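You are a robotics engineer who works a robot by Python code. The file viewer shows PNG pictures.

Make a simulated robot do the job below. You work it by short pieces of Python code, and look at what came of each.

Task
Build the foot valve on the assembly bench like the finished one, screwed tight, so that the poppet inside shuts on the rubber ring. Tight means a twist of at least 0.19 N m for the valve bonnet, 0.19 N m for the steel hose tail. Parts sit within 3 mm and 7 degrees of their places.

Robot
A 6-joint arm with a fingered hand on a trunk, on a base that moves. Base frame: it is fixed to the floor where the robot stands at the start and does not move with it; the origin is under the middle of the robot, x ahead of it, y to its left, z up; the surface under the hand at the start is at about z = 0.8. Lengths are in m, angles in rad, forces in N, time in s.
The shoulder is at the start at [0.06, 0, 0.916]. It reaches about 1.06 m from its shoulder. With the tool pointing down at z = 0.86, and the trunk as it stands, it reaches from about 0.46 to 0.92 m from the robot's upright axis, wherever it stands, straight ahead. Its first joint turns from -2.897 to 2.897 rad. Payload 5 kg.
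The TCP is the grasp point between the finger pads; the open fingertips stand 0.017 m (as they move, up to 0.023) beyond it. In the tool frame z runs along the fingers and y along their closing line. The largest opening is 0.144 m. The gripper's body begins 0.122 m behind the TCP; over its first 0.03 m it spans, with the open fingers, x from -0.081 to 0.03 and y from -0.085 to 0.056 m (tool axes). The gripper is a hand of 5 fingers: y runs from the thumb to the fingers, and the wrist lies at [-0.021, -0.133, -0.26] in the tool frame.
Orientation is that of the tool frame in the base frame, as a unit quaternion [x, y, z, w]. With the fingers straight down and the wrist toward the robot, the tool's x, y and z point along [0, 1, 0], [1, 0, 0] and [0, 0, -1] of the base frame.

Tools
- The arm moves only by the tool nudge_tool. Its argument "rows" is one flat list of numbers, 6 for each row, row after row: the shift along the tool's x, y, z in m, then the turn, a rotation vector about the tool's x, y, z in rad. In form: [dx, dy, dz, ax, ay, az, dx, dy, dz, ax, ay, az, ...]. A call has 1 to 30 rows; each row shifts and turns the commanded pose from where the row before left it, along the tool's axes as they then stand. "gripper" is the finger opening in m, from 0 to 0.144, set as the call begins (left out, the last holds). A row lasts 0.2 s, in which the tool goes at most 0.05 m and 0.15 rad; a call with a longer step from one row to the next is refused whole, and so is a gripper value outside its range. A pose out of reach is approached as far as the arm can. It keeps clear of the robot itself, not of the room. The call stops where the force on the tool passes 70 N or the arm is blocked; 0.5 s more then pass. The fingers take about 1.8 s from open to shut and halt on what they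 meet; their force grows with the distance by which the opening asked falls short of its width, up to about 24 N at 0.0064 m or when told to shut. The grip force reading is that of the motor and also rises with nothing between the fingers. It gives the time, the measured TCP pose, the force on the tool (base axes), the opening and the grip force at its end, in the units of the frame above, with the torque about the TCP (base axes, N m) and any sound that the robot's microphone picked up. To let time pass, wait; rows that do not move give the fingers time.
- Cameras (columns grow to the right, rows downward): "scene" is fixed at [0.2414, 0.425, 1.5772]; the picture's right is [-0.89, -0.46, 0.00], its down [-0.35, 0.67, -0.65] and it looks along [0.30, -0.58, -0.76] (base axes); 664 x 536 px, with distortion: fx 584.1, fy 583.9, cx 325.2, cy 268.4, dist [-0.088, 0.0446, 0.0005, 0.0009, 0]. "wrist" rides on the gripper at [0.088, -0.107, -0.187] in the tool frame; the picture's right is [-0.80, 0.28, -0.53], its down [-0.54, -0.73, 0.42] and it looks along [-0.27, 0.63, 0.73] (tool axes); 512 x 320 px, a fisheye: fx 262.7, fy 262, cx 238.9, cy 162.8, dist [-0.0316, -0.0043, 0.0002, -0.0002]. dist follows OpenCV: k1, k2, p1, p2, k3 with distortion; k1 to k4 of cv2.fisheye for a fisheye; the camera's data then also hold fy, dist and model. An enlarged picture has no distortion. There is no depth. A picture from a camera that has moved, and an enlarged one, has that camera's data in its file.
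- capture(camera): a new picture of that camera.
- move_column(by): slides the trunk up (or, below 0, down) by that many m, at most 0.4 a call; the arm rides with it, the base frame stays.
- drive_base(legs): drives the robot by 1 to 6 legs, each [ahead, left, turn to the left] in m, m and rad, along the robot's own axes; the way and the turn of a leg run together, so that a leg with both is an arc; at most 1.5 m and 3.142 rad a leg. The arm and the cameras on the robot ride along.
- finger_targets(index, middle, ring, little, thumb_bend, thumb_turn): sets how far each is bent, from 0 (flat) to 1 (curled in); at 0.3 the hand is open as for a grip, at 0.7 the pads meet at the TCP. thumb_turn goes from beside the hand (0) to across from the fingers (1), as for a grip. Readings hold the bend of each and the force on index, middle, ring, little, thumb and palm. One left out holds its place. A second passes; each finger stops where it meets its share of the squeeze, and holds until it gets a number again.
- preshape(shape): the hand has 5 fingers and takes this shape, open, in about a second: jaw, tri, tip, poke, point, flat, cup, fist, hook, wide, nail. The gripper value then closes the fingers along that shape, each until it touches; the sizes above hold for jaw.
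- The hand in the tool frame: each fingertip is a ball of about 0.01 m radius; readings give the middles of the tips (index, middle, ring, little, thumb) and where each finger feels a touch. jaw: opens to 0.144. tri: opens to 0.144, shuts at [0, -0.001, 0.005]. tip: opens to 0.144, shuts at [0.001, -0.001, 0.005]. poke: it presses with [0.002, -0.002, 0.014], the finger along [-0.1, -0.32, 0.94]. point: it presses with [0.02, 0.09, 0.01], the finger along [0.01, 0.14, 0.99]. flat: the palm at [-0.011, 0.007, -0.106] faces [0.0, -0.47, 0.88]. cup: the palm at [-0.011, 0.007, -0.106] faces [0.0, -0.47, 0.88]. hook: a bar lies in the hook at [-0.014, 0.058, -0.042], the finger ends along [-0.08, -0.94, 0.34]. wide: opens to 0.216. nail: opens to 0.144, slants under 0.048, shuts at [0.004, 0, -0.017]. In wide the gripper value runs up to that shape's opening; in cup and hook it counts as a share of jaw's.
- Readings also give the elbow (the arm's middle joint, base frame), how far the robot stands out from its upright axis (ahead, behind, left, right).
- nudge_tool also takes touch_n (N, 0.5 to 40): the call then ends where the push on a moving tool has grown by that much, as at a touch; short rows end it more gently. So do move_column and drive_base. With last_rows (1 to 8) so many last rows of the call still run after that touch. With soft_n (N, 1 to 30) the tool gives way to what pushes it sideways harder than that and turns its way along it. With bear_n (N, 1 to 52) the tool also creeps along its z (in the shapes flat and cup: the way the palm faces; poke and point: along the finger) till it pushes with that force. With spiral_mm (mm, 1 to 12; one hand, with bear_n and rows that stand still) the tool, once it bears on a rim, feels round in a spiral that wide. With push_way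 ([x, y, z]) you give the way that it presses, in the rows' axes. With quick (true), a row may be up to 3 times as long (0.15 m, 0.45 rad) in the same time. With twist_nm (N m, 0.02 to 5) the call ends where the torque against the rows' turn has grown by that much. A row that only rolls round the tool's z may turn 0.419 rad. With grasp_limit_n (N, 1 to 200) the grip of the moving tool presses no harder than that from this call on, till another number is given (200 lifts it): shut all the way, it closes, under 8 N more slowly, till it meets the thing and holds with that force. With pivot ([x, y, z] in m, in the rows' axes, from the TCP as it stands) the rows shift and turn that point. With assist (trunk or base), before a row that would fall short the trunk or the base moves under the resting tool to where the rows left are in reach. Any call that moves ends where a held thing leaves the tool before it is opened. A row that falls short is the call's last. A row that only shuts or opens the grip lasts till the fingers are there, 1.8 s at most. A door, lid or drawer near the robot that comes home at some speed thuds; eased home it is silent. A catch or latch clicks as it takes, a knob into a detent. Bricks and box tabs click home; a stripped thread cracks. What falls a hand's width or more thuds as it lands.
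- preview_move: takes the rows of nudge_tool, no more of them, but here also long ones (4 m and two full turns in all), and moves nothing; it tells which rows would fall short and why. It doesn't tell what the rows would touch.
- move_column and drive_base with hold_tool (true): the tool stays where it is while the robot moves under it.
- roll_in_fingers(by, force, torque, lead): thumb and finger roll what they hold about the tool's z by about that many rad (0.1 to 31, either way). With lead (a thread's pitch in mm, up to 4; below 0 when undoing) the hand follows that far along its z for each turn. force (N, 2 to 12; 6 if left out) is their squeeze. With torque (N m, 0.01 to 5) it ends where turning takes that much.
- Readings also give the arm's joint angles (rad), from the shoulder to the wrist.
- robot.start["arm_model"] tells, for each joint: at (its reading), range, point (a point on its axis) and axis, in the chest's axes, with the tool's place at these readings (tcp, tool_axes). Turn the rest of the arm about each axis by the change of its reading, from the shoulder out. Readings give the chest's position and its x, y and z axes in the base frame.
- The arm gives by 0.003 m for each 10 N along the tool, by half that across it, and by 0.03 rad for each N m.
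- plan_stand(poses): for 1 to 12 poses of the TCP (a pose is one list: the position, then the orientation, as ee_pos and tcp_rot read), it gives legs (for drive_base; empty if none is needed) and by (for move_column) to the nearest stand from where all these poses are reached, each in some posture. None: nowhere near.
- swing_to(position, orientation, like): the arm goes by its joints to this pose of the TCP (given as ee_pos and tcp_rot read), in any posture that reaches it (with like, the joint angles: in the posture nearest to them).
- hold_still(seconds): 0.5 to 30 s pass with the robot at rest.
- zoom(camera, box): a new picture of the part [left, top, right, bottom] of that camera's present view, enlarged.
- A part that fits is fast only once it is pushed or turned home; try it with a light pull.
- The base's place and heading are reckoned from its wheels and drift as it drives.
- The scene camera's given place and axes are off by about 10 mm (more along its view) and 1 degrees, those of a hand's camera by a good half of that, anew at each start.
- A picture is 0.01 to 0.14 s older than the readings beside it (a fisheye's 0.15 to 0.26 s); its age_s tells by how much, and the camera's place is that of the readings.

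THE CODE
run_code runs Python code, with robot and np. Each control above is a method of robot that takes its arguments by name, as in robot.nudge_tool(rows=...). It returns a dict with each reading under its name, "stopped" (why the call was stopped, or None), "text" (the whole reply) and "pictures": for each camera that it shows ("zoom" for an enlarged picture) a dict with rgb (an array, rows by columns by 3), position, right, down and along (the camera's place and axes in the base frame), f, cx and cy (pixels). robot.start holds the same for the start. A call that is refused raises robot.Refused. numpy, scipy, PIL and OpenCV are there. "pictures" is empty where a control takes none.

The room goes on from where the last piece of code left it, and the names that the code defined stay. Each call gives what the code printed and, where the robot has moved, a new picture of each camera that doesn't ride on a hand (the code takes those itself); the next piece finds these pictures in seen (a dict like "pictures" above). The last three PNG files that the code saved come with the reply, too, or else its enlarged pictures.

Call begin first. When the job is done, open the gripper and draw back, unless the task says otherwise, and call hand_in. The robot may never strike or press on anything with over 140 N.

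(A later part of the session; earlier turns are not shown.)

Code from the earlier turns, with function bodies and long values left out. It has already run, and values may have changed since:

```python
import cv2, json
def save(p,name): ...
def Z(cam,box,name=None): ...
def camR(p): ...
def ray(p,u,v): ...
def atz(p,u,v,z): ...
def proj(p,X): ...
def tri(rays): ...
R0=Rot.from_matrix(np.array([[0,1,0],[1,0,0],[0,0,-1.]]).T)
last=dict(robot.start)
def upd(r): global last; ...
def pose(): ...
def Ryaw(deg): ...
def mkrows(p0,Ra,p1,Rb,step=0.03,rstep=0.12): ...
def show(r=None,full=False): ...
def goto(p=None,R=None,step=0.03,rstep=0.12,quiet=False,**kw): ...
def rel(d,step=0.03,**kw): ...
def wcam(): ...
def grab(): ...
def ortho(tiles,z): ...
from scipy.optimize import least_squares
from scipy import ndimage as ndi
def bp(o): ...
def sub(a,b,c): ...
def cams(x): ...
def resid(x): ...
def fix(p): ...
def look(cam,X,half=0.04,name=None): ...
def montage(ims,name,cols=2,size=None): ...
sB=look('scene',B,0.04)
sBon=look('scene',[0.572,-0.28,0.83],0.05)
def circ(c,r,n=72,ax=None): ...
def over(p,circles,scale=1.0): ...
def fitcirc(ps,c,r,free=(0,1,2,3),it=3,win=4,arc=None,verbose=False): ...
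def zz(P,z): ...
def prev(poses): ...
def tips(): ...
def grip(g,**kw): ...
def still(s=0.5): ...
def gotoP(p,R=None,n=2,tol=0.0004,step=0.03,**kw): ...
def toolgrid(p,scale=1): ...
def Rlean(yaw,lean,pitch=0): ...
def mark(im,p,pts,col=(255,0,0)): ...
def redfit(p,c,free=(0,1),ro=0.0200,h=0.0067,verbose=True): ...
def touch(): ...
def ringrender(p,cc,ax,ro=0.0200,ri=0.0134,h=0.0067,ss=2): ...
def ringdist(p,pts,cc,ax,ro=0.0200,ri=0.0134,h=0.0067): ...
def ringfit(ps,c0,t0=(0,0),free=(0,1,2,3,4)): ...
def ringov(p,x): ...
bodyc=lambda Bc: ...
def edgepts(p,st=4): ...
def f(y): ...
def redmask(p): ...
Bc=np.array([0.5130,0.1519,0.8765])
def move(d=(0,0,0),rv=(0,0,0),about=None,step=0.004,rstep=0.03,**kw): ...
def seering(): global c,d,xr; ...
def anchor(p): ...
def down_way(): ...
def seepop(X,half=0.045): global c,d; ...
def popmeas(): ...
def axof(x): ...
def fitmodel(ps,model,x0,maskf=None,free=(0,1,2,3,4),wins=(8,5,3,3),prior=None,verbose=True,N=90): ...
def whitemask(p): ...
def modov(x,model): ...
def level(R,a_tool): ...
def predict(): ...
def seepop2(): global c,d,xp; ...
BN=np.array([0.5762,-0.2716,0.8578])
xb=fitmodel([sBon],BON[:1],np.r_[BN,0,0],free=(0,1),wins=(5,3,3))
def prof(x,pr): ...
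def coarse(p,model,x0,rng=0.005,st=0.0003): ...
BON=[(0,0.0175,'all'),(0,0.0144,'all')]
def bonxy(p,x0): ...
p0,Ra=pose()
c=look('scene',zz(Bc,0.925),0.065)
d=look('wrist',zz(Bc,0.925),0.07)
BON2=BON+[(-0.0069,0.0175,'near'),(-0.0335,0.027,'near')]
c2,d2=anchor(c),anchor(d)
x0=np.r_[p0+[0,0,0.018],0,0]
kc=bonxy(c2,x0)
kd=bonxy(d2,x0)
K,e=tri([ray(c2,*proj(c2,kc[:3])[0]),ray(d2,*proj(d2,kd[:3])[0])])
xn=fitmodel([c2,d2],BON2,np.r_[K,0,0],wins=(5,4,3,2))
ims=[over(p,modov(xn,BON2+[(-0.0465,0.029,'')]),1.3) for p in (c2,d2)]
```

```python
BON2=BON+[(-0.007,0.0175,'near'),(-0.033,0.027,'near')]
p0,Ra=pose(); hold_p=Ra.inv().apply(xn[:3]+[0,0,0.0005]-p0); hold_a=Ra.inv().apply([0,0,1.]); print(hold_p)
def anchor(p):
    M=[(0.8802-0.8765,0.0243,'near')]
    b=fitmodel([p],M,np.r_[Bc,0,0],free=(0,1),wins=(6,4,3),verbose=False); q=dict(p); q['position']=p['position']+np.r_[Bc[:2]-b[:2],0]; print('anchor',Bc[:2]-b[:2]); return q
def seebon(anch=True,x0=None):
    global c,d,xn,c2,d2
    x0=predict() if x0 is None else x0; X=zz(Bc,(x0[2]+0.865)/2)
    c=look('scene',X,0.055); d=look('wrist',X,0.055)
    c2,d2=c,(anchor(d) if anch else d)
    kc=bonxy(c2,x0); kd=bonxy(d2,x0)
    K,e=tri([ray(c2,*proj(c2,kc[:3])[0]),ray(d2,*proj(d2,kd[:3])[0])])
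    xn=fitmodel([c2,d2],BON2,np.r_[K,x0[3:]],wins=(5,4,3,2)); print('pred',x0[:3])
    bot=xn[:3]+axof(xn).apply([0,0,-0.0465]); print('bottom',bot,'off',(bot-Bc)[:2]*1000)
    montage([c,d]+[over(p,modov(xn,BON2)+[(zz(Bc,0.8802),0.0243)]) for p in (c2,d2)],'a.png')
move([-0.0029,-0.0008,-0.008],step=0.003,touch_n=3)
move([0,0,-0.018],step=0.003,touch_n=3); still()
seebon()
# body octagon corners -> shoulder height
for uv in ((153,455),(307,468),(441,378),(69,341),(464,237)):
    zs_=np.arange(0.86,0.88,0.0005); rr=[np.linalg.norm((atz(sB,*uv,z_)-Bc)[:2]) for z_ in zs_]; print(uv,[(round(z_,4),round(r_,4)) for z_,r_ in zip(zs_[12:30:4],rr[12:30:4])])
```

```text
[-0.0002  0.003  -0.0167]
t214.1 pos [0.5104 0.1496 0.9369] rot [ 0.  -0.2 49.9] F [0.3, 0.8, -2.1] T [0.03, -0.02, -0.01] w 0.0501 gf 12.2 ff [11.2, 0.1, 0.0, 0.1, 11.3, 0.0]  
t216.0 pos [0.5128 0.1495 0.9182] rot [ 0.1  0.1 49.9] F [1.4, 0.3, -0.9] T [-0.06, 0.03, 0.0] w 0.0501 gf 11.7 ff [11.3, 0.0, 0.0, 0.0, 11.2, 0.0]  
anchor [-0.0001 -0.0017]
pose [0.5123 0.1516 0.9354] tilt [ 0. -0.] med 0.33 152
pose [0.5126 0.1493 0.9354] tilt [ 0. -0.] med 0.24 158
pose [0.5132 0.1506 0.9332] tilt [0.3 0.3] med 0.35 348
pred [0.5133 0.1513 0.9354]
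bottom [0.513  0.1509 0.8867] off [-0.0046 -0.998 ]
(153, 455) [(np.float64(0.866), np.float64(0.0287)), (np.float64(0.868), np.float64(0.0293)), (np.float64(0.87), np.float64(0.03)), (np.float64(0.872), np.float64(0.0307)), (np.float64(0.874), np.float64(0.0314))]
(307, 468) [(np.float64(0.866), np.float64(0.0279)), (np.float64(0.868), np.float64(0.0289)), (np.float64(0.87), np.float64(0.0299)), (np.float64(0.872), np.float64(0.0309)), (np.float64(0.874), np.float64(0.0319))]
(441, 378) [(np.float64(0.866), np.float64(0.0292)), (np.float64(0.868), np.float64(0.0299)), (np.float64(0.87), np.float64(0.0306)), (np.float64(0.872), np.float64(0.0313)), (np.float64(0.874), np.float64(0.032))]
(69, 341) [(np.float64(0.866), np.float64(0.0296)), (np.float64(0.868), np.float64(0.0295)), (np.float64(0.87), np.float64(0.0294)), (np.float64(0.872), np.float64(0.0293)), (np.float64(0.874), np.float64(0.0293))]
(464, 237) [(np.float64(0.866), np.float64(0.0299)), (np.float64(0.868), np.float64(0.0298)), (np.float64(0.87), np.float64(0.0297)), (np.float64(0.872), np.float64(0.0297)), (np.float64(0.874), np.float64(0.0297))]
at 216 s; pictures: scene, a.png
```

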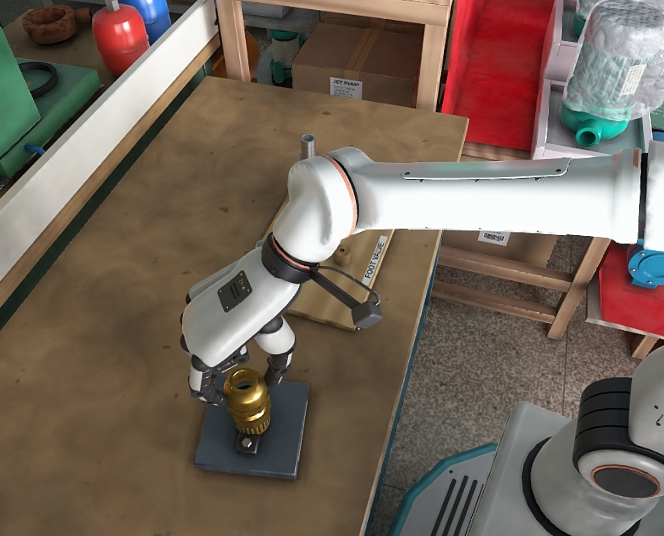

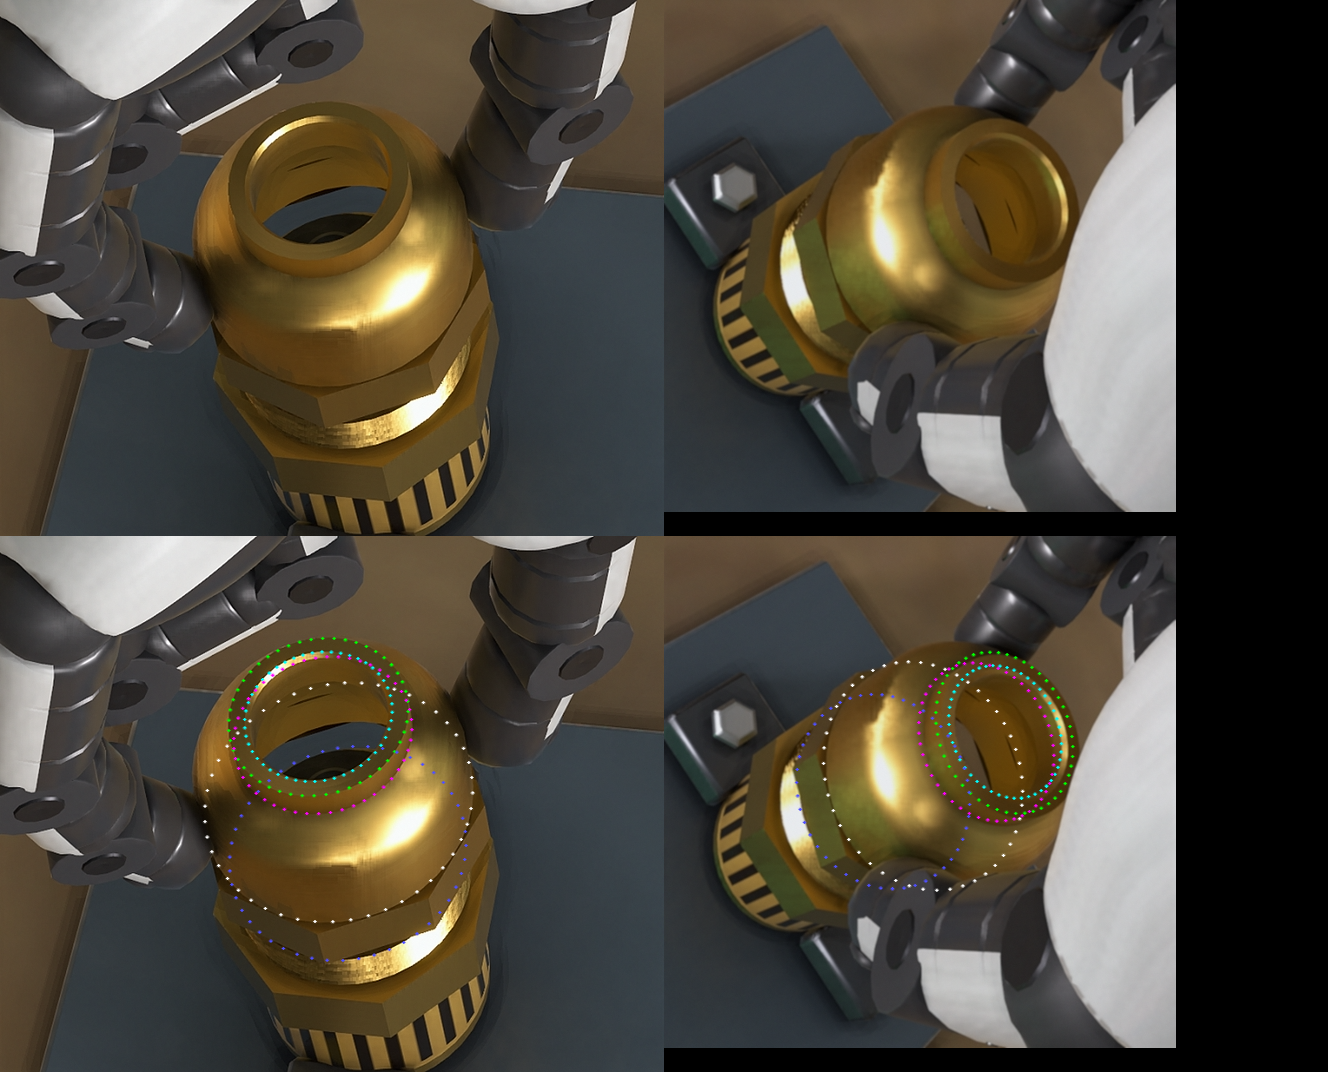

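```python
def fitedges(ps,gen,x0,scale,wins=(6,4,3,2),verbose=True):
    """gen(x,p)-> (points Nx3, tangents Nx3) ; same N for fixed visibility (computed from x0)"""
    x=np.array(x0,float); Gs=[cv2.GaussianBlur(p['rgb'].astype(np.float32),(0,0),1.0) for p in ps]
    for win in wins:
        data=[]
        for p,g in zip(ps,Gs):
            X,T,vis=gen(x,p); uv=proj(p,X); t=proj(p,X+T*1e-4)-uv; n=np.c_[t[:,1],-t[:,0]]; n/=np.linalg.norm(n,axis=1)[:,None]
            s=np.arange(-win,win+.01,0.25); Q=uv[:,None]+n[:,None]*s[None,:,None]
            V=np.stack([ndi.map_coordinates(g[...,k],[Q[...,1],Q[...,0]],order=1,mode='nearest') for k in range(3)],-1)
            D=np.linalg.norm(V[:,4:]-V[:,:-4],axis=2); j=D.argmax(1); w=np.minimum(D.max(1)/5,1)*(j>0)*(j<D.shape[1]-1)*vis
            data.append((p,uv+n*s[j+2][:,None],n,w))
        f=lambda y:np.concatenate([(((proj(p,gen(y,p)[0])-q)*n).sum(1)*w)[w>0] for p,q,n,w in data])
        s_=least_squares(f,x,loss='cauchy',f_scale=0.7,x_scale=scale); x=s_.x
    if verbose: print('fit',x,'med',np.median(np.abs(s_.fun)).round(2),len(s_.fun))
    return x
def prism(cx,cy,ang,r,zt,zb,p,n=8,m=9,thr=0.25):
    a=ang+np.arange(n+1)*2*np.pi/n; C=np.c_[cx+r*np.cos(a),cy+r*np.sin(a)]; v=p['position'][:2]-[cx,cy]; v=v/np.linalg.norm(v)
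    X=[];T=[];V=[]; s=np.linspace(0.12,0.88,m)
    for i in range(n):
        am=(a[i]+a[i+1])/2; fv=np.cos(am)*v[0]+np.sin(am)*v[1]; cvv=np.cos(a[i])*v[0]+np.sin(a[i])*v[1]
        e=C[i+1]-C[i]
        for z in (zt,zb):
            for t in s: X.append([*(C[i]+t*e),z]);T.append([*(e/np.linalg.norm(e)),0]);V.append(fv>thr)
        for t in s[::2]: X.append([*C[i],zt+(zb-zt)*t]);T.append([0,0,1.]);V.append(cvv>thr-0.15)
    return np.array(X),np.array(T),np.array(V)
def dots(im,p,X,col=(0,255,0)):
    im=im.copy()
    for u,v in proj(p,X): cv2.circle(im,(int(round(u*16)),int(round(v*16))),16,col,-1,cv2.LINE_AA,4)
    return im
P_=atz(sB,307,468,0.8687)-Bc; a0=np.arctan2(P_[1],P_[0])
OB=fitedges([sB],lambda y,p:prism(Bc[0],Bc[1],*y,p),[a0,0.0294,0.8687,0.8550],[1e-2,1e-4,1e-4,1e-4],wins=(8,5,3,2))
def anchor(p):
    b=fitedges([p],lambda y,p:prism(y[0],y[1],*OB,p),Bc[:2],[1e-4,1e-4],wins=(8,6,4,3),verbose=False)
    q=dict(p); q['position']=p['position']+np.r_[Bc[:2]-b,0]; print('anchor',Bc[:2]-b); return q
c2,d2=anchor(c),anchor(d)
x0=predict(); kc=bonxy(c2,x0); kd=bonxy(d2,x0)
K,e=tri([ray(c2,*proj(c2,kc[:3])[0]),ray(d2,*proj(d2,kd[:3])[0])]); xn=fitmodel([c2,d2],BON2,np.r_[K,0,0],wins=(5,4,3,2))
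def pv_(p): X,T,V=prism(*Bc[:2],*OB,p); return X[V]
montage([dots(p['rgb'],p,pv_(p)) for p in (sB,c2,d2)],'a.png')
```

```text
fit [2.3297 0.0296 0.8693 0.8535] med 0.23 82
anchor [-0.0001  0.    ]
anchor [-0.0002 -0.    ]
pose [0.5122 0.1517 0.9354] tilt [ 0. -0.] med 0.28 150
pose [0.5126 0.1509 0.9354] tilt [ 0. -0.] med 0.24 158
pose [0.5124 0.1514 0.9349] tilt [0.3 0.2] med 0.3 346
at 216 s; pictures: a.png
```

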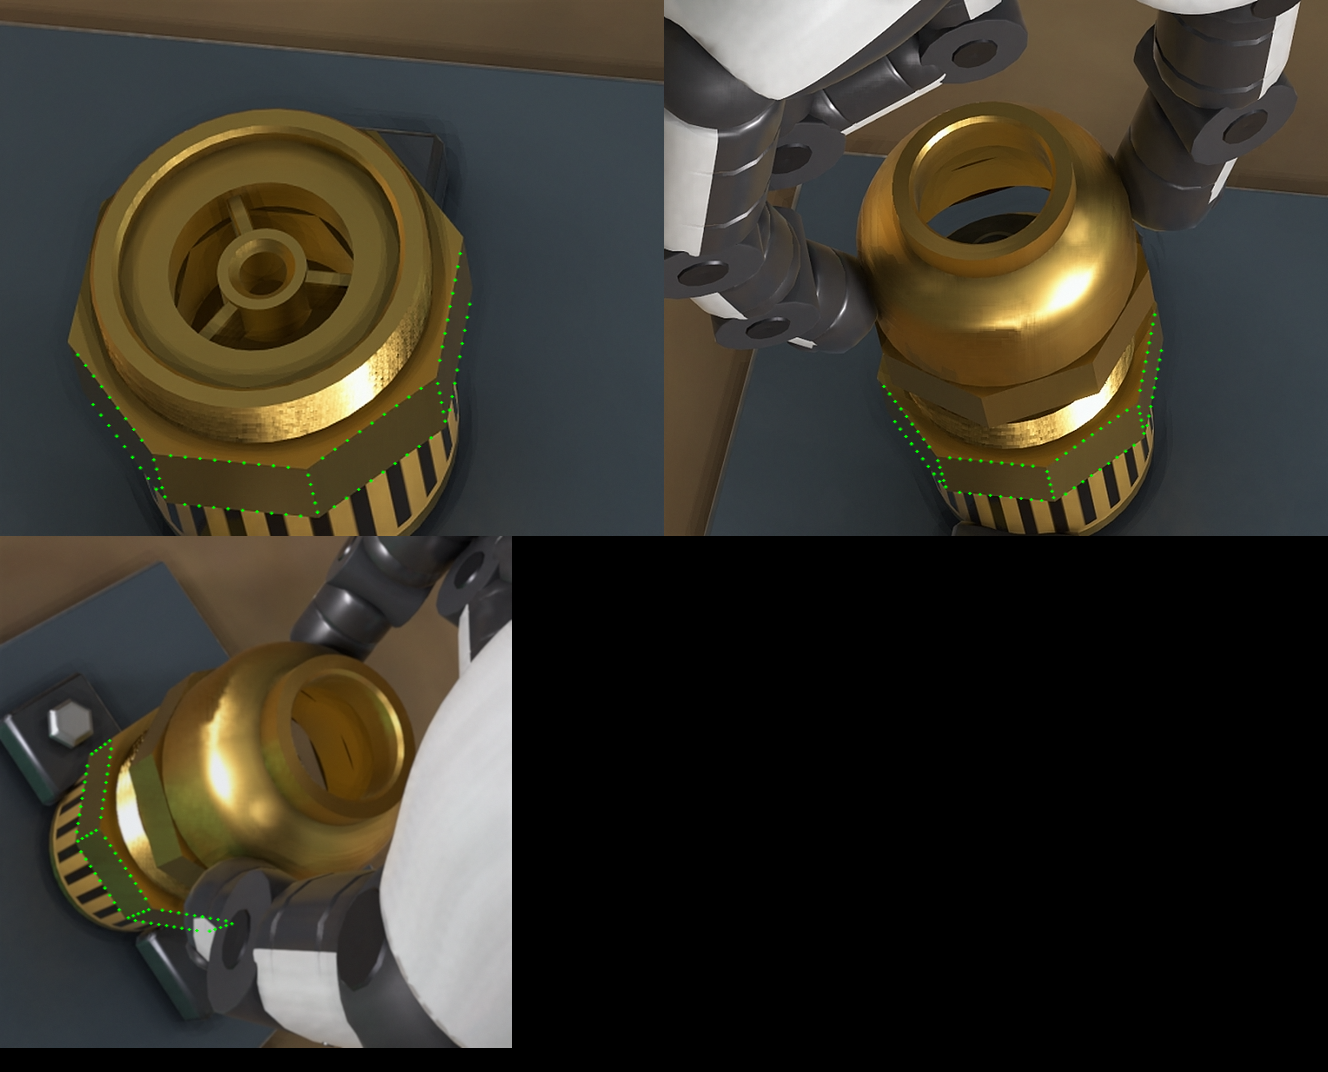

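```python
move([0.0005,0.0005,-0.005],step=0.001,touch_n=3)
move([0,0,-0.010],step=0.001,touch_n=3); touch(); still(1); show(); print(last['mean force'])
seebon()
```

```text
t218.0 pos [0.5105 0.1503 0.9137] rot [ 0.  -0.2 49.9] F [-0.1, -0.2, -2.5] T [-0.02, 0.03, 0.02] w 0.0501 gf 11.9 ff [11.3, 0.0, 0.0, 0.1, 11.1, 0.1]  
t220.5 pos [0.5107 0.1507 0.906 ] rot [ 0.  -0.2 49.9] F [1.5, -0.6, -2.6] T [0.01, 0.01, -0.01] w 0.0497 gf 12.3 ff [12.1, 0.0, 0.0, 0.1, 10.5, 0.0] STOP stopped in row 10: the force on the tool changed by as much as was asked; the commanded pose now lies on the row's line, as far along as the tool got
touch: [[0.0001, 0.0286, 0.0066], -, -, -, [-0.0013, -0.0258, 0.0038]]
t221.5 pos [0.5106 0.1507 0.906 ] rot [ 0.  -0.2 49.9] F [2.0, 0.4, -1.4] T [0.04, -0.03, 0.04] w 0.0497 gf 12.1 ff [12.0, 0.1, 0.0, 0.0, 10.5, 0.0]  
[2.11, 0.57, -1.84]
anchor [ 0.0006 -0.0008]
pose [0.5124 0.1524 0.9227] tilt [ 0. -0.] med 0.24 145
pose [0.5119 0.1516 0.9227] tilt [ 0. -0.] med 0.4 146
pose [0.5129 0.1518 0.9213] tilt [0.3 0.1] med 0.28 439
pred [0.5126 0.1529 0.9227]
bottom [0.5129 0.152  0.8748] off [-0.1431  0.1256]
at 221 s; pictures: scene, a.png
```

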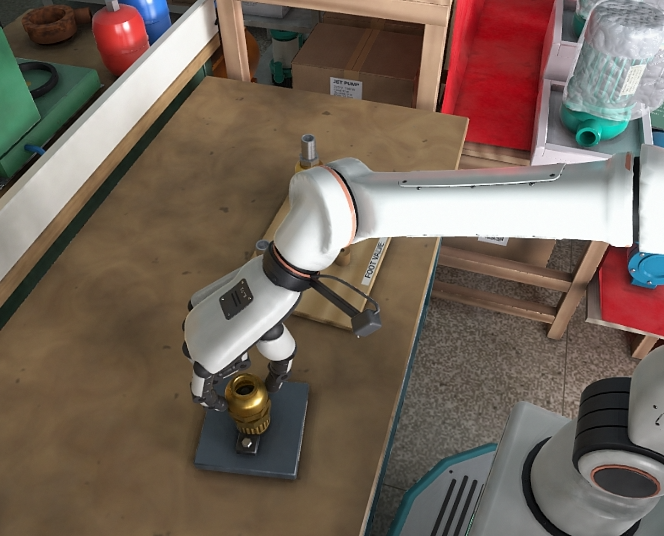

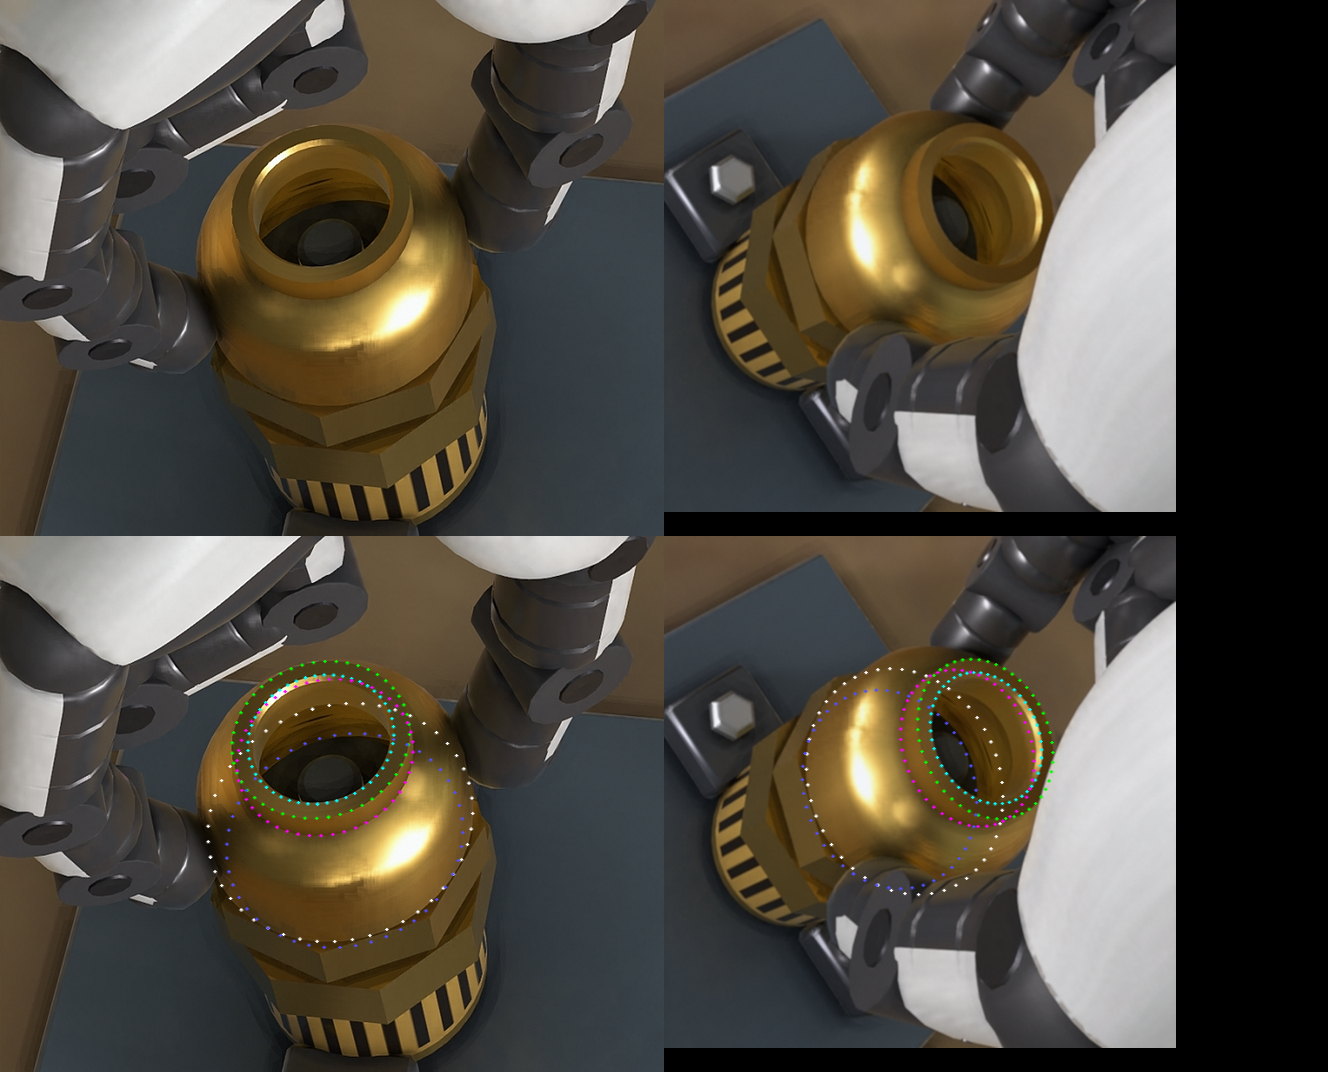

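```python
move([0.0005,0.0002,0],step=0.001)
r=upd(robot.nudge_tool(rows=[0]*60,bear_n=3)); print(r['text'])
seebon()
```

```text
t221.9 pos [0.511  0.1509 0.9062] rot [ 0.   0.  49.9] F [-1.3, -1.8, -2.8] T [0.0, 0.04, 0.01] w 0.0497 gf 12.3 ff [10.2, 0.0, 0.0, 0.0, 11.8, 0.0]  
clock: 224.0
ee_pos: [0.5111, 0.1512, 0.9057]
tcp_rot: [0.343, 0.939, 0.002, 0.001]
contact_force: [-2.0, -0.3, 1.4]
mean force: [-0.7, -1.14, 1.25]
wrist_torque: [-0.03, 0.02, -0.01]
grip_width: 0.0499
gripper_force: 12.0
shape: tip
bend: [0.56, 1.0, 1.0, 1.0, 0.56, 1.0]
finger forces: [10.7, 0.1, 0.0, 0.1, 12.4, 0.1]
fingertips: [[-0.001, 0.0355, 0.0049], [-0.012, -0.0025, -0.0838], [-0.0362, -0.0059, -0.0934], [-0.0516, -0.0072, -0.1005], [-0.001, -0.0365, 0.0035]]
touch: [[-0.0005, 0.0278, 0.0053], -, -, -, [-0.0012, -0.0272, 0.0036]]
joint angles: [-0.089, -0.155, 0.0, 2.082, 0.363, 0.96, -1.374]
elbow: [0.0443, -0.0014, 1.2735]
joints allow a turn about the tool's z of: [0.349, -1.396]
trunk travel left (down, up): [-0.325, 0.265]
robot x, y, heading: [-0.0003, -0.001, 0.0]
stands out: [0.6, 0.319, 0.319, 0.319]
chest position: [-0.0006, 0.0013, 0.9168]
chest axes: [[1.0, 0.0, -0.0004], [0.0, 1.0, -0.0005], [0.0004, 0.0005, 1.0]]
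anchor [-0.0013 -0.0004]
pose [0.5125 0.1523 0.9224] tilt [ 0.1 -0. ] med 0.23 145
pose [0.5126 0.1518 0.9224] tilt [ 0.1 -0. ] med 0.27 157
pose [0.5127 0.1521 0.9219] tilt [0.2 0.1] med 0.34 411
pred [0.5131 0.1533 0.9224]
bottom [0.5126 0.1522 0.8754] off [-0.3605  0.32  ]
at 224 s; pictures: scene, a.png
```

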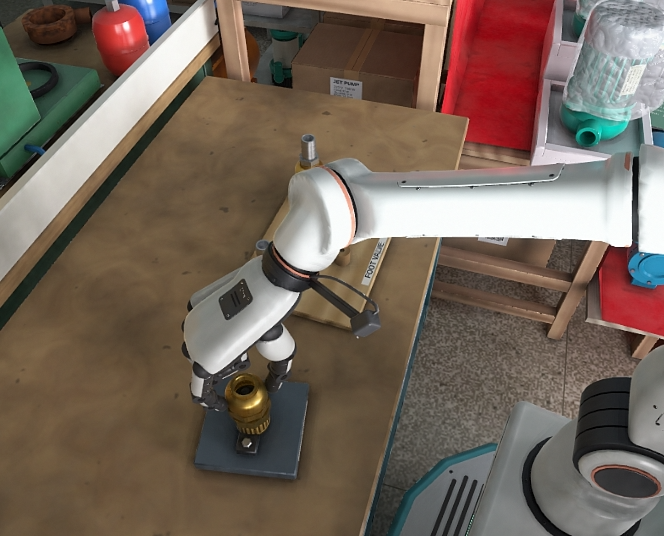

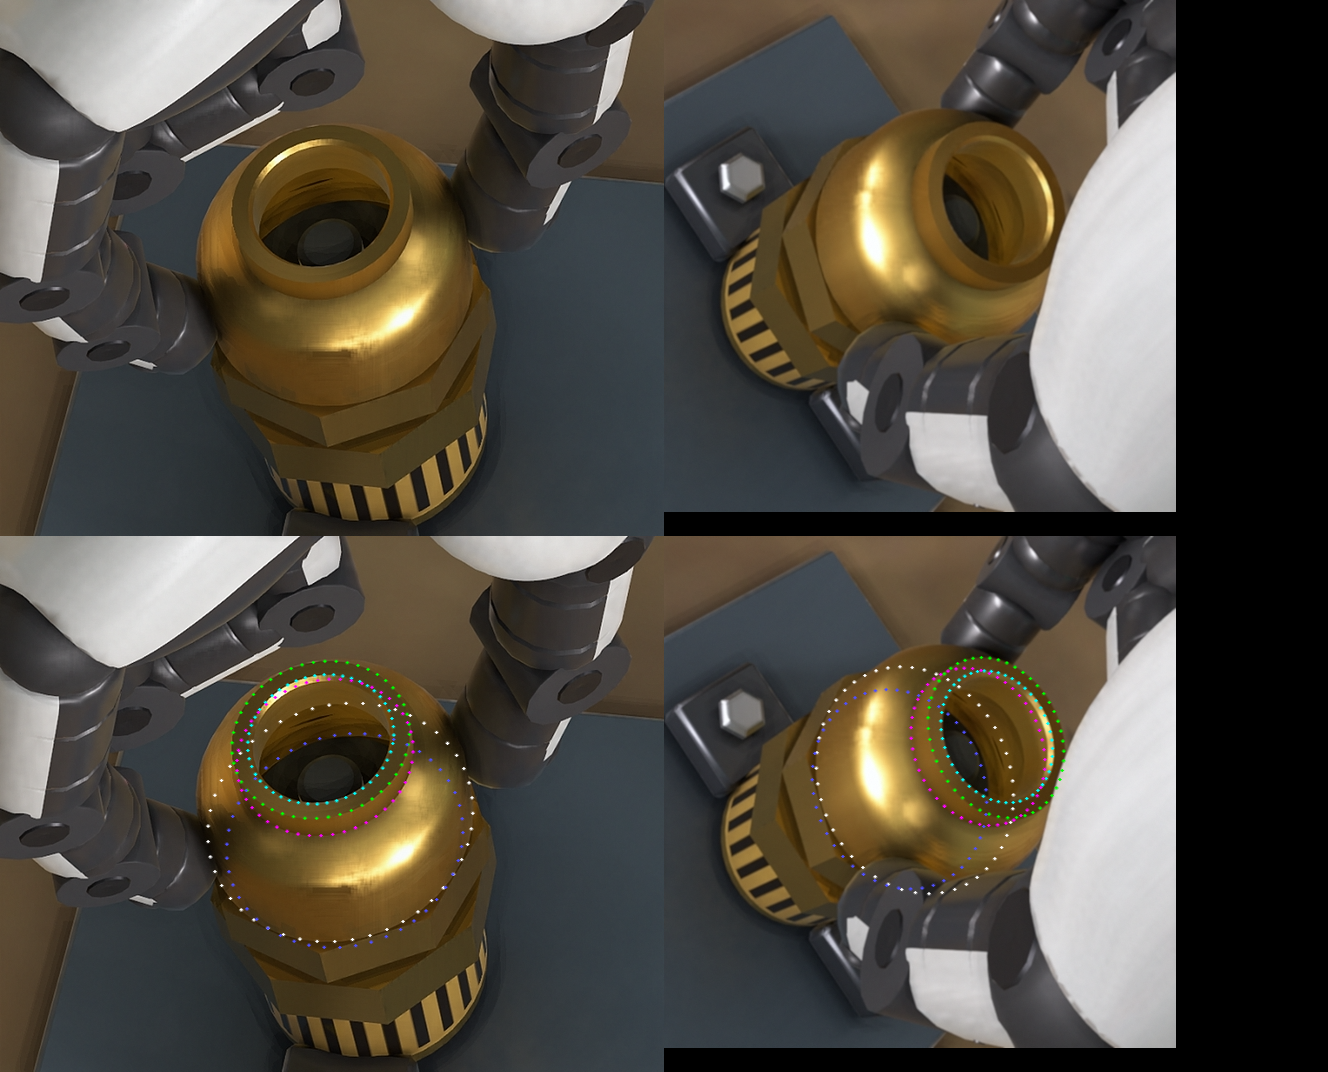

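```python
def bonang(p,ztop,a0=None):
    """angle of the bonnet's octagon (mod 45 deg) and its height, on the body axis"""
    g=cv2.GaussianBlur(p['rgb'].astype(np.float32),(0,0),1.2); gxx=cv2.Sobel(g,cv2.CV_32F,1,0)/8; gyy=cv2.Sobel(g,cv2.CV_32F,0,1)/8
    best=(-1,0)
    for a in np.radians(np.arange(0,45,0.75)):
        X,T,V=prism(*Bc[:2],a,0.0295,ztop-0.033,ztop-0.0465,p); X,T=X[V],T[V]
        uv=proj(p,X); t=proj(p,X+T*1e-4)-uv; n=np.c_[t[:,1],-t[:,0]]; n/=np.linalg.norm(n,axis=1)[:,None]
        i=np.clip(np.round(uv[:,1]).astype(int),0,g.shape[0]-1); j=np.clip(np.round(uv[:,0]).astype(int),0,g.shape[1]-1)
        s=np.minimum(np.linalg.norm(gxx[i,j]*n[:,:1]+gyy[i,j]*n[:,1:],axis=1),5).mean()
        if s>best[0]: best=(s,a)
    return np.degrees(best[1])
def bonz(p,z0):
    best=None
    for z in z0+np.arange(-0.004,0.0021,0.001):
        pass
    return fitmodel([p],BON2,np.r_[zz(Bc,z0),0,0],free=(2,),wins=(8,5,3,2),verbose=False)[2]
zb=bonz(c,0.9215); print(zb,bonang(c,zb))
print(robot.preview_move(rows=[0,0,0,0,0,0.1]*20)['text'])
r=upd(robot.nudge_tool(rows=[0,0,0,0,0,0.05]*14,bear_n=3,twist_nm=0.15,pivot=[0,0.001,0])); print(r['text'])
c=look('scene',zz(Bc,0.895),0.055); d=look('wrist',zz(Bc,0.895),0.055); zb=bonz(c,0.9215); print(zb,bonang(c,zb)); montage([c,d],'a.png')
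```

```text
0.9212554793432419 24.75
every row is in reach
fingertips at the last pose, as now bent (base frame): [[0.526, 0.119, 0.9], [0.499, 0.149, 0.989], [0.476, 0.141, 0.998], [0.461, 0.136, 1.005], [0.495, 0.183, 0.901]]
clock: 227.2
ee_pos: [0.5117, 0.1532, 0.9047]
tcp_rot: [0.644, 0.765, 0.005, 0.0]
contact_force: [1.7, -0.3, 1.4]
wrist_torque: [0.01, -0.01, 0.08]
grip_width: 0.0503
gripper_force: 12.3
shape: tip
bend: [0.56, 1.0, 1.0, 1.0, 0.56, 1.0]
finger forces: [12.9, 0.0, 0.0, 0.0, 10.5, 0.0]
fingertips: [[0.0002, 0.0351, 0.0048], [-0.012, -0.0025, -0.0838], [-0.0362, -0.0059, -0.0934], [-0.0516, -0.0072, -0.1005], [-0.0009, -0.035, 0.0044]]
touch: [[0.0007, 0.0281, 0.0059], -, -, -, [-0.0017, -0.0257, 0.0036]]
joint angles: [-0.318, -0.283, 0.0, 2.199, -0.328, 0.675, 0.073]
elbow: [0.0049, -0.0202, 1.2688]
joints allow a turn about the tool's z of: [3.84, 0.0]
trunk travel left (down, up): [-0.325, 0.265]
robot x, y, heading: [-0.0003, -0.001, 0.0]
stands out: [0.579, 0.319, 0.319, 0.319]
chest position: [-0.0005, 0.0014, 0.9168]
chest axes: [[1.0, 0.0, -0.0004], [0.0, 1.0, -0.0006], [0.0004, 0.0006, 1.0]]
0.9210453482793525 30.750000000000004
at 227 s; pictures: scene, a.png
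```

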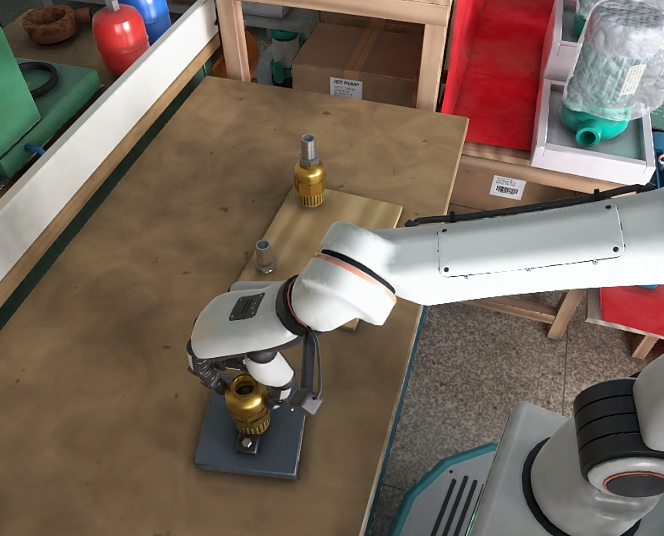

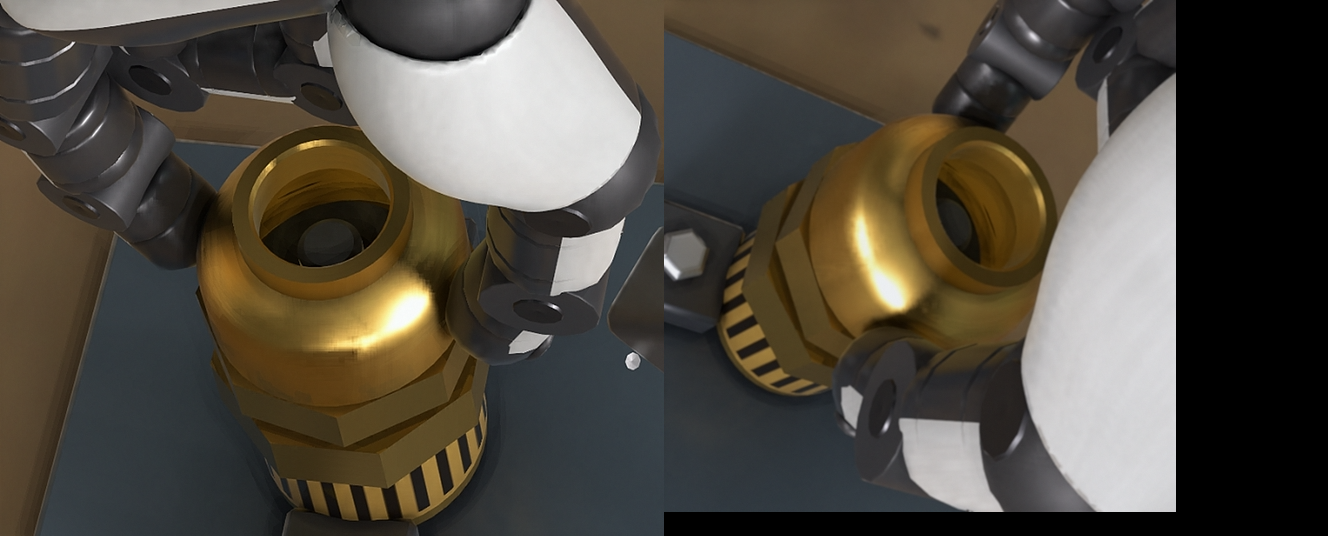

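```python
def yaw():
    return float(np.degrees((pose()[1]*R0.inv()).as_euler('zyx')[0]))
def turn(rad,per=0.08,**kw):
    n=int(np.ceil(abs(rad)/per)); return upd(robot.nudge_tool(rows=[0,0,0,0,0,rad/n]*n,**kw))
for i in range(2):
    r=turn(0.65,0.06,bear_n=3,twist_nm=0.15,pivot=[0,0.001,0]); show(); print(last['joint angles'])
    if r['stopped']: break
still(1); print(last['mean force'],last['wrist_torque'])
c=look('scene',zz(Bc,0.895),0.055); d=look('wrist',zz(Bc,0.895),0.055); d2=anchor(d); zb=bonz(d2,0.921); print(zb,bonang(d2,zb)); montage([c,d],'a.png')
```

```text
t229.7 pos [0.5122 0.1535 0.9051] rot [  0.3  -0.2 -27.1] F [-0.4, -1.6, -0.5] T [-0.03, 0.04, 0.02] w 0.0487 gf 11.9 ff [12.0, 0.0, 0.0, 0.1, 11.2, 0.1]  
[-0.538, -0.178, 0.0, 2.101, -0.976, 1.115, 1.038]
t232.3 pos [0.512  0.1521 0.9054] rot [  0.   -0.2 -64.3] F [1.5, -1.8, 1.1] T [0.03, 0.0, 0.02] w 0.0487 gf 12.2 ff [13.3, 0.1, 0.0, 0.1, 10.3, 0.0]  
[-0.613, 0.051, 0.0, 1.864, -1.154, 1.669, 1.41]
[1.44, -2.64, 1.29] [0.03, -0.01, 0.04]
anchor [0.0003 0.0004]
0.9210111314815257 0.0
at 233 s; pictures: scene, a.png
```

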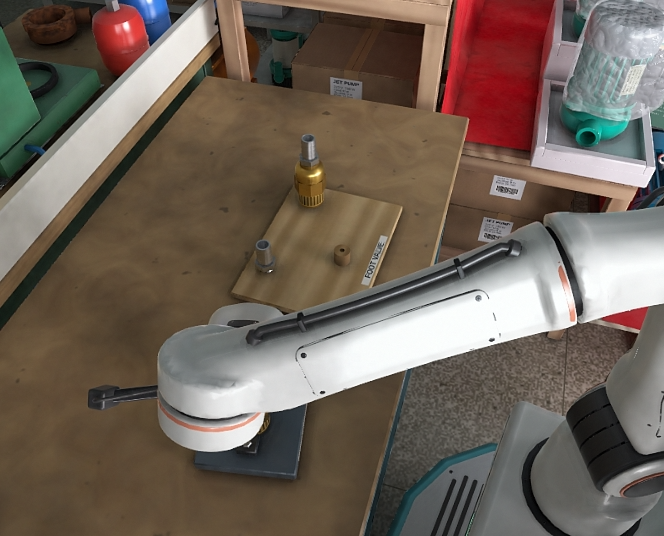

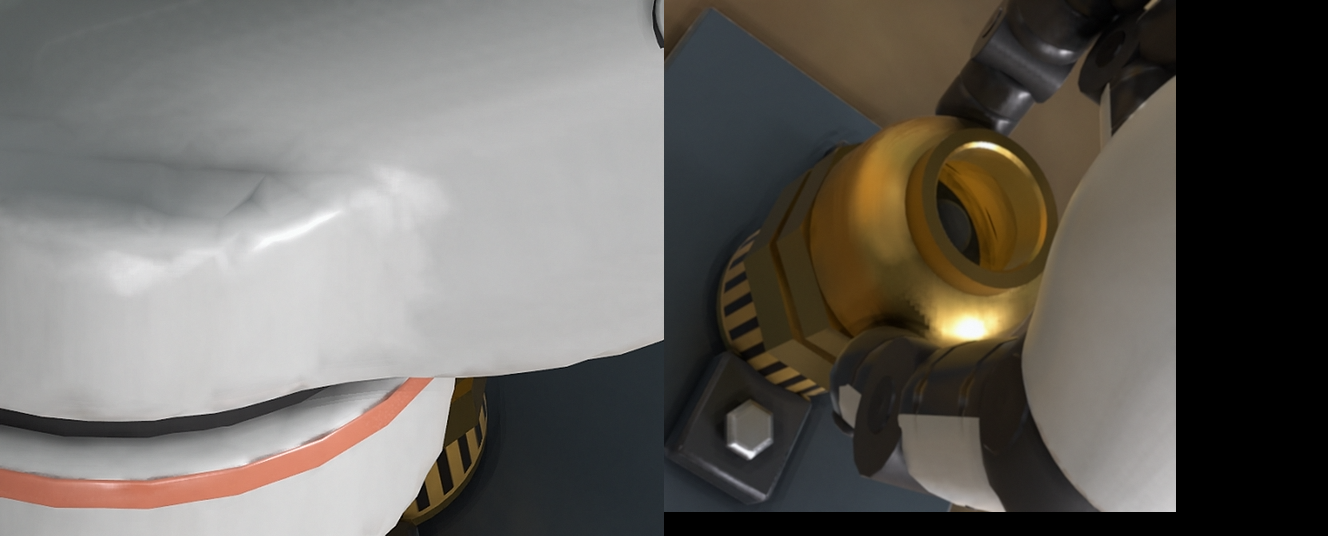

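```python
def yaw():
    v=pose()[1].apply([0,1,0]); return float(np.degrees(np.arctan2(v[1],v[0])))
def spin(to,P,per=0.13):
    """turn about the vertical to yaw `to`, going to position P"""
    y0=yaw(); n=int(np.ceil(abs(np.radians(to-y0))/per)); p0,Ra=pose(); rows=[]
    for i in range(1,n+1):
        p1=p0+(np.array(P)-p0)*min(1,2*i/n) if False else np.array(pose()[0])+(np.array(P)-pose()[0])*i/n
        Rb=Ryaw(y0+(to-y0)*i/n); rows+=mkrows(p0,Ra,p1,Rb,step=1,rstep=1); p0,Ra=p1,Rb
    for i in range(0,len(rows),180):
        r=upd(robot.nudge_tool(rows=rows[i:i+180]))
        if r['stopped']: break
    show(); return r
def hubpos(ydeg,z,off=(0,0.0015,0)): return zz(Bc,z)-Ryaw(ydeg).apply(off)
grip(0.07); show()
spin(50,hubpos(50,0.904)); still()
c=look('scene',zz(Bc,0.895),0.05); zb=bonz(c,0.9205); print('top',zb,bonang(c,zb))
spin(100,hubpos(100,zb-0.0175)); still()
d=look('wrist',zz(Bc,0.895),0.055); k=bonxy(d,np.r_[zz(Bc,zb),0,0]); p0,Ra=pose(); print('in tool',Ra.inv().apply(k[:3]-p0)); print(last['joint angles'])
montage([c,mark(d['rgb'],d,tips())],'a.png')
```

```text
t235.2 pos [0.5116 0.1526 0.9057] rot [ -0.2  -0.2 -64.2] F [-0.4, 0.0, 0.3] T [0.03, -0.02, 0.0] w 0.0696 gf 0.0 ff [0.1, 0.0, 0.0, 0.1, 0.0, 0.0]  
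t238.8 pos [0.5118 0.1513 0.9018] rot [ 0.2 -0.3 49.5] F [-0.2, -0.4, -1.2] T [-0.01, 0.03, 0.01] w 0.0695 gf 0.0 ff [0.1, 0.0, 0.0, 0.0, 0.1, 0.0]  
top 0.9206297889115738 0.7500000000000001
t241.0 pos [0.5113 0.152  0.9036] rot [  0.    0.  100.1] F [0.1, 0.2, 0.1] T [0.01, 0.01, 0.02] w 0.0695 gf 0.1 ff [0.0, 0.0, 0.0, 0.1, 0.1, 0.1]  
pose [0.5129 0.1542 0.9206] tilt [0. 0.] med 0.35 125
in tool [-0.002   0.0019 -0.017 ]
[-0.045, 0.159, 0.0, 1.74, 0.15, 1.663, -2.37]
at 242 s; pictures: scene, a.png
```

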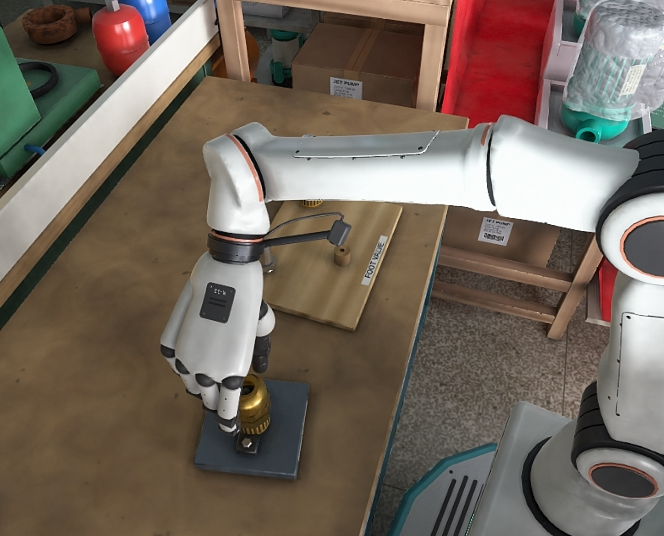

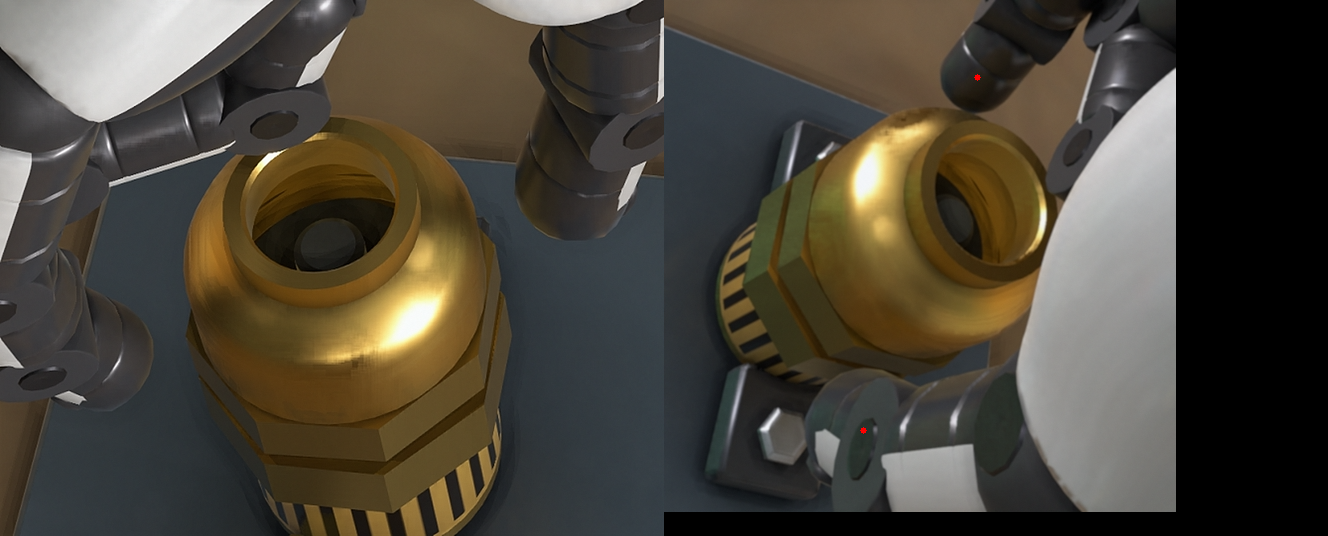

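```python
def centre(zb):
    global d
    for i in range(2):
        d=look('wrist',zz(Bc,zb-0.02),0.055); k=bonxy(d,np.r_[zz(Bc,zb),0,0]); p0,Ra=pose(); e=Ra.inv().apply(k[:3]-p0)-[0,0.0012,0]; print(' off in tool',e[:2])
        if abs(e[0])<0.001 and abs(e[1])<0.002: break
        move(Ra.apply([e[0]*0.7,e[1]*0.7,0]),step=0.002); still()
def stroke(rad=2.9,lim=0.15,force=12):
    grip(0.06); grip(0.0,grasp_limit_n=7); grip(0.0,grasp_limit_n=force); still(0.5); show(); touch()
    n=3
    for i in range(n):
        r=turn(rad/n,0.07,bear_n=2,twist_nm=lim,pivot=[0,0.001,0]); show()
        if r['stopped']: break
    return r
def rewind(zb,to=100):
    global c
    grip(0.07)
    spin(50,hubpos(50,zb-0.0165)); still()
    c=look('scene',zz(Bc,0.895),0.05); zb=bonz(c,zb-0.0008); print('top',zb,bonang(c,zb))
    spin(to,hubpos(to,zb-0.017)); still(); return zb
for s_ in range(2):
    centre(zb); r=stroke()
    if r['stopped']: break
    zb=rewind(zb)
montage([c,d],'a.png')
```

```text
pose [0.5128 0.1542 0.9206] tilt [0. 0.] med 0.29 130
 off in tool [-0.0019  0.0007]
t241.9 pos [0.5115 0.1496 0.9031] rot [ 0.3  0.3 99.9] F [0.5, -0.2, -0.2] T [-0.03, 0.04, -0.03] w 0.0695 gf 0.1 ff [0.0, 0.0, 0.1, 0.0, 0.0, 0.1]  
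pose [0.5118 0.1538 0.9206] tilt [0. 0.] med 0.5 166
 off in tool [-0.001   0.0029]
t243.1 pos [0.5127 0.154  0.903 ] rot [ 0.3  0.3 99.9] F [-0.1, -0.4, -0.3] T [-0.03, 0.01, -0.02] w 0.0695 gf 0.1 ff [0.0, 0.0, 0.0, 0.0, 0.0, 0.1]  
t247.0 pos [0.5127 0.1535 0.9028] rot [ 0.   0.4 99.9] F [0.4, -2.1, -0.4] T [-0.04, -0.01, -0.01] w 0.0492 gf 12.1 ff [10.3, 0.1, 0.0, 0.1, 12.3, 0.0]  
touch: [[0.0009, 0.0265, 0.0049], -, -, -, [-0.0012, -0.0295, 0.0044]]
t250.3 pos [0.5126 0.1522 0.9015] rot [ 0.2  0.1 44.6] F [2.6, -3.2, 0.6] T [0.0, -0.01, 0.04] w 0.0491 gf 11.8 ff [11.5, 0.0, 0.0, 0.1, 11.3, 0.0]  
t253.6 pos [0.5107 0.1522 0.9015] rot [  0.   -0.3 -10.7] F [2.9, -4.6, 2.2] T [-0.02, -0.1, 0.07] w 0.0494 gf 12.0 ff [13.6, 0.0, 0.1, 0.0, 9.5, 0.1]  
t256.7 pos [0.5122 0.1536 0.9028] rot [ -0.2  -0.3 -66.2] F [2.8, -5.9, 3.4] T [-0.13, -0.04, 0.02] w 0.0494 gf 12.0 ff [14.2, 0.0, 0.1, 0.0, 7.6, 0.0]  
t262.9 pos [0.5099 0.1511 0.9032] rot [ 1.  -0.2 49.8] F [1.0, 0.3, -0.2] T [0.01, 0.01, -0.03] w 0.0687 gf 0.1 ff [0.0, 0.0, 0.0, 0.0, 0.0, 0.0]  
top 0.9197057676980943 18.75
t265.4 pos [0.5158 0.1521 0.903 ] rot [ -0.2   0.2 100.1] F [-0.1, -0.4, -0.2] T [0.03, 0.0, 0.03] w 0.0687 gf 0.1 ff [0.1, 0.0, 0.0, 0.0, 0.0, 0.0]  
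pose [0.5118 0.1525 0.9197] tilt [0. 0.] med 0.43 152
 off in tool [0.0029 0.0007]
t266.5 pos [0.514  0.1512 0.9006] rot [ -0.2   0.2 100.1] F [0.5, 0.5, 0.6] T [-0.03, 0.02, 0.01] w 0.0687 gf 0.0 ff [0.1, 0.0, 0.0, 0.0, 0.1, 0.0]  
pose [0.5132 0.1542 0.9197] tilt [0. 0.] med 0.43 142
 off in tool [0.0002 0.0017]
t270.1 pos [0.514  0.1512 0.9008] rot [ -0.1   0.1 100.1] F [0.2, 0.2, -0.5] T [-0.01, 0.01, -0.02] w 0.0492 gf 11.9 ff [11.1, 0.0, 0.0, 0.1, 11.3, 0.0]  
touch: [[0.0001, 0.027, 0.0068], -, -, -, [0.0014, -0.028, 0.0043]]
t273.4 pos [0.5125 0.1517 0.9009] rot [-0.2  0.  44.6] F [2.3, -3.0, 0.5] T [-0.03, 0.04, -0.01] w 0.0481 gf 11.7 ff [11.6, 0.1, 0.0, 0.0, 12.3, 0.0]  
t276.7 pos [0.5115 0.1512 0.8998] rot [ -0.1  -0.4 -10.7] F [-0.4, -4.5, 3.8] T [0.01, 0.05, 0.06] w 0.047 gf 12.5 ff [12.2, 0.0, 0.1, 0.0, 11.7, 0.1]  
t279.9 pos [0.511  0.1516 0.9003] rot [  0.   -0.5 -66. ] F [-1.2, -5.0, 2.1] T [-0.01, 0.02, 0.0] w 0.0465 gf 11.8 ff [14.2, 0.0, 0.1, 0.0, 10.3, 0.1]  
t285.9 pos [0.5142 0.1535 0.9031] rot [ 0.3 -0.5 50.2] F [0.2, 0.1, 1.1] T [0.02, 0.03, 0.0] w 0.0696 gf 0.1 ff [0.1, 0.0, 0.0, 0.0, 0.0, 0.0]  
top 0.9188079586980927 30.750000000000004
t288.2 pos [0.5131 0.1499 0.9024] rot [ -0.2   0.2 100. ] F [-0.2, 0.4, 0.5] T [0.0, -0.01, -0.02] w 0.0696 gf 0.0 ff [0.0, 0.0, 0.1, 0.1, 0.1, 0.0]
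at 289 s; pictures: scene, a.png
```

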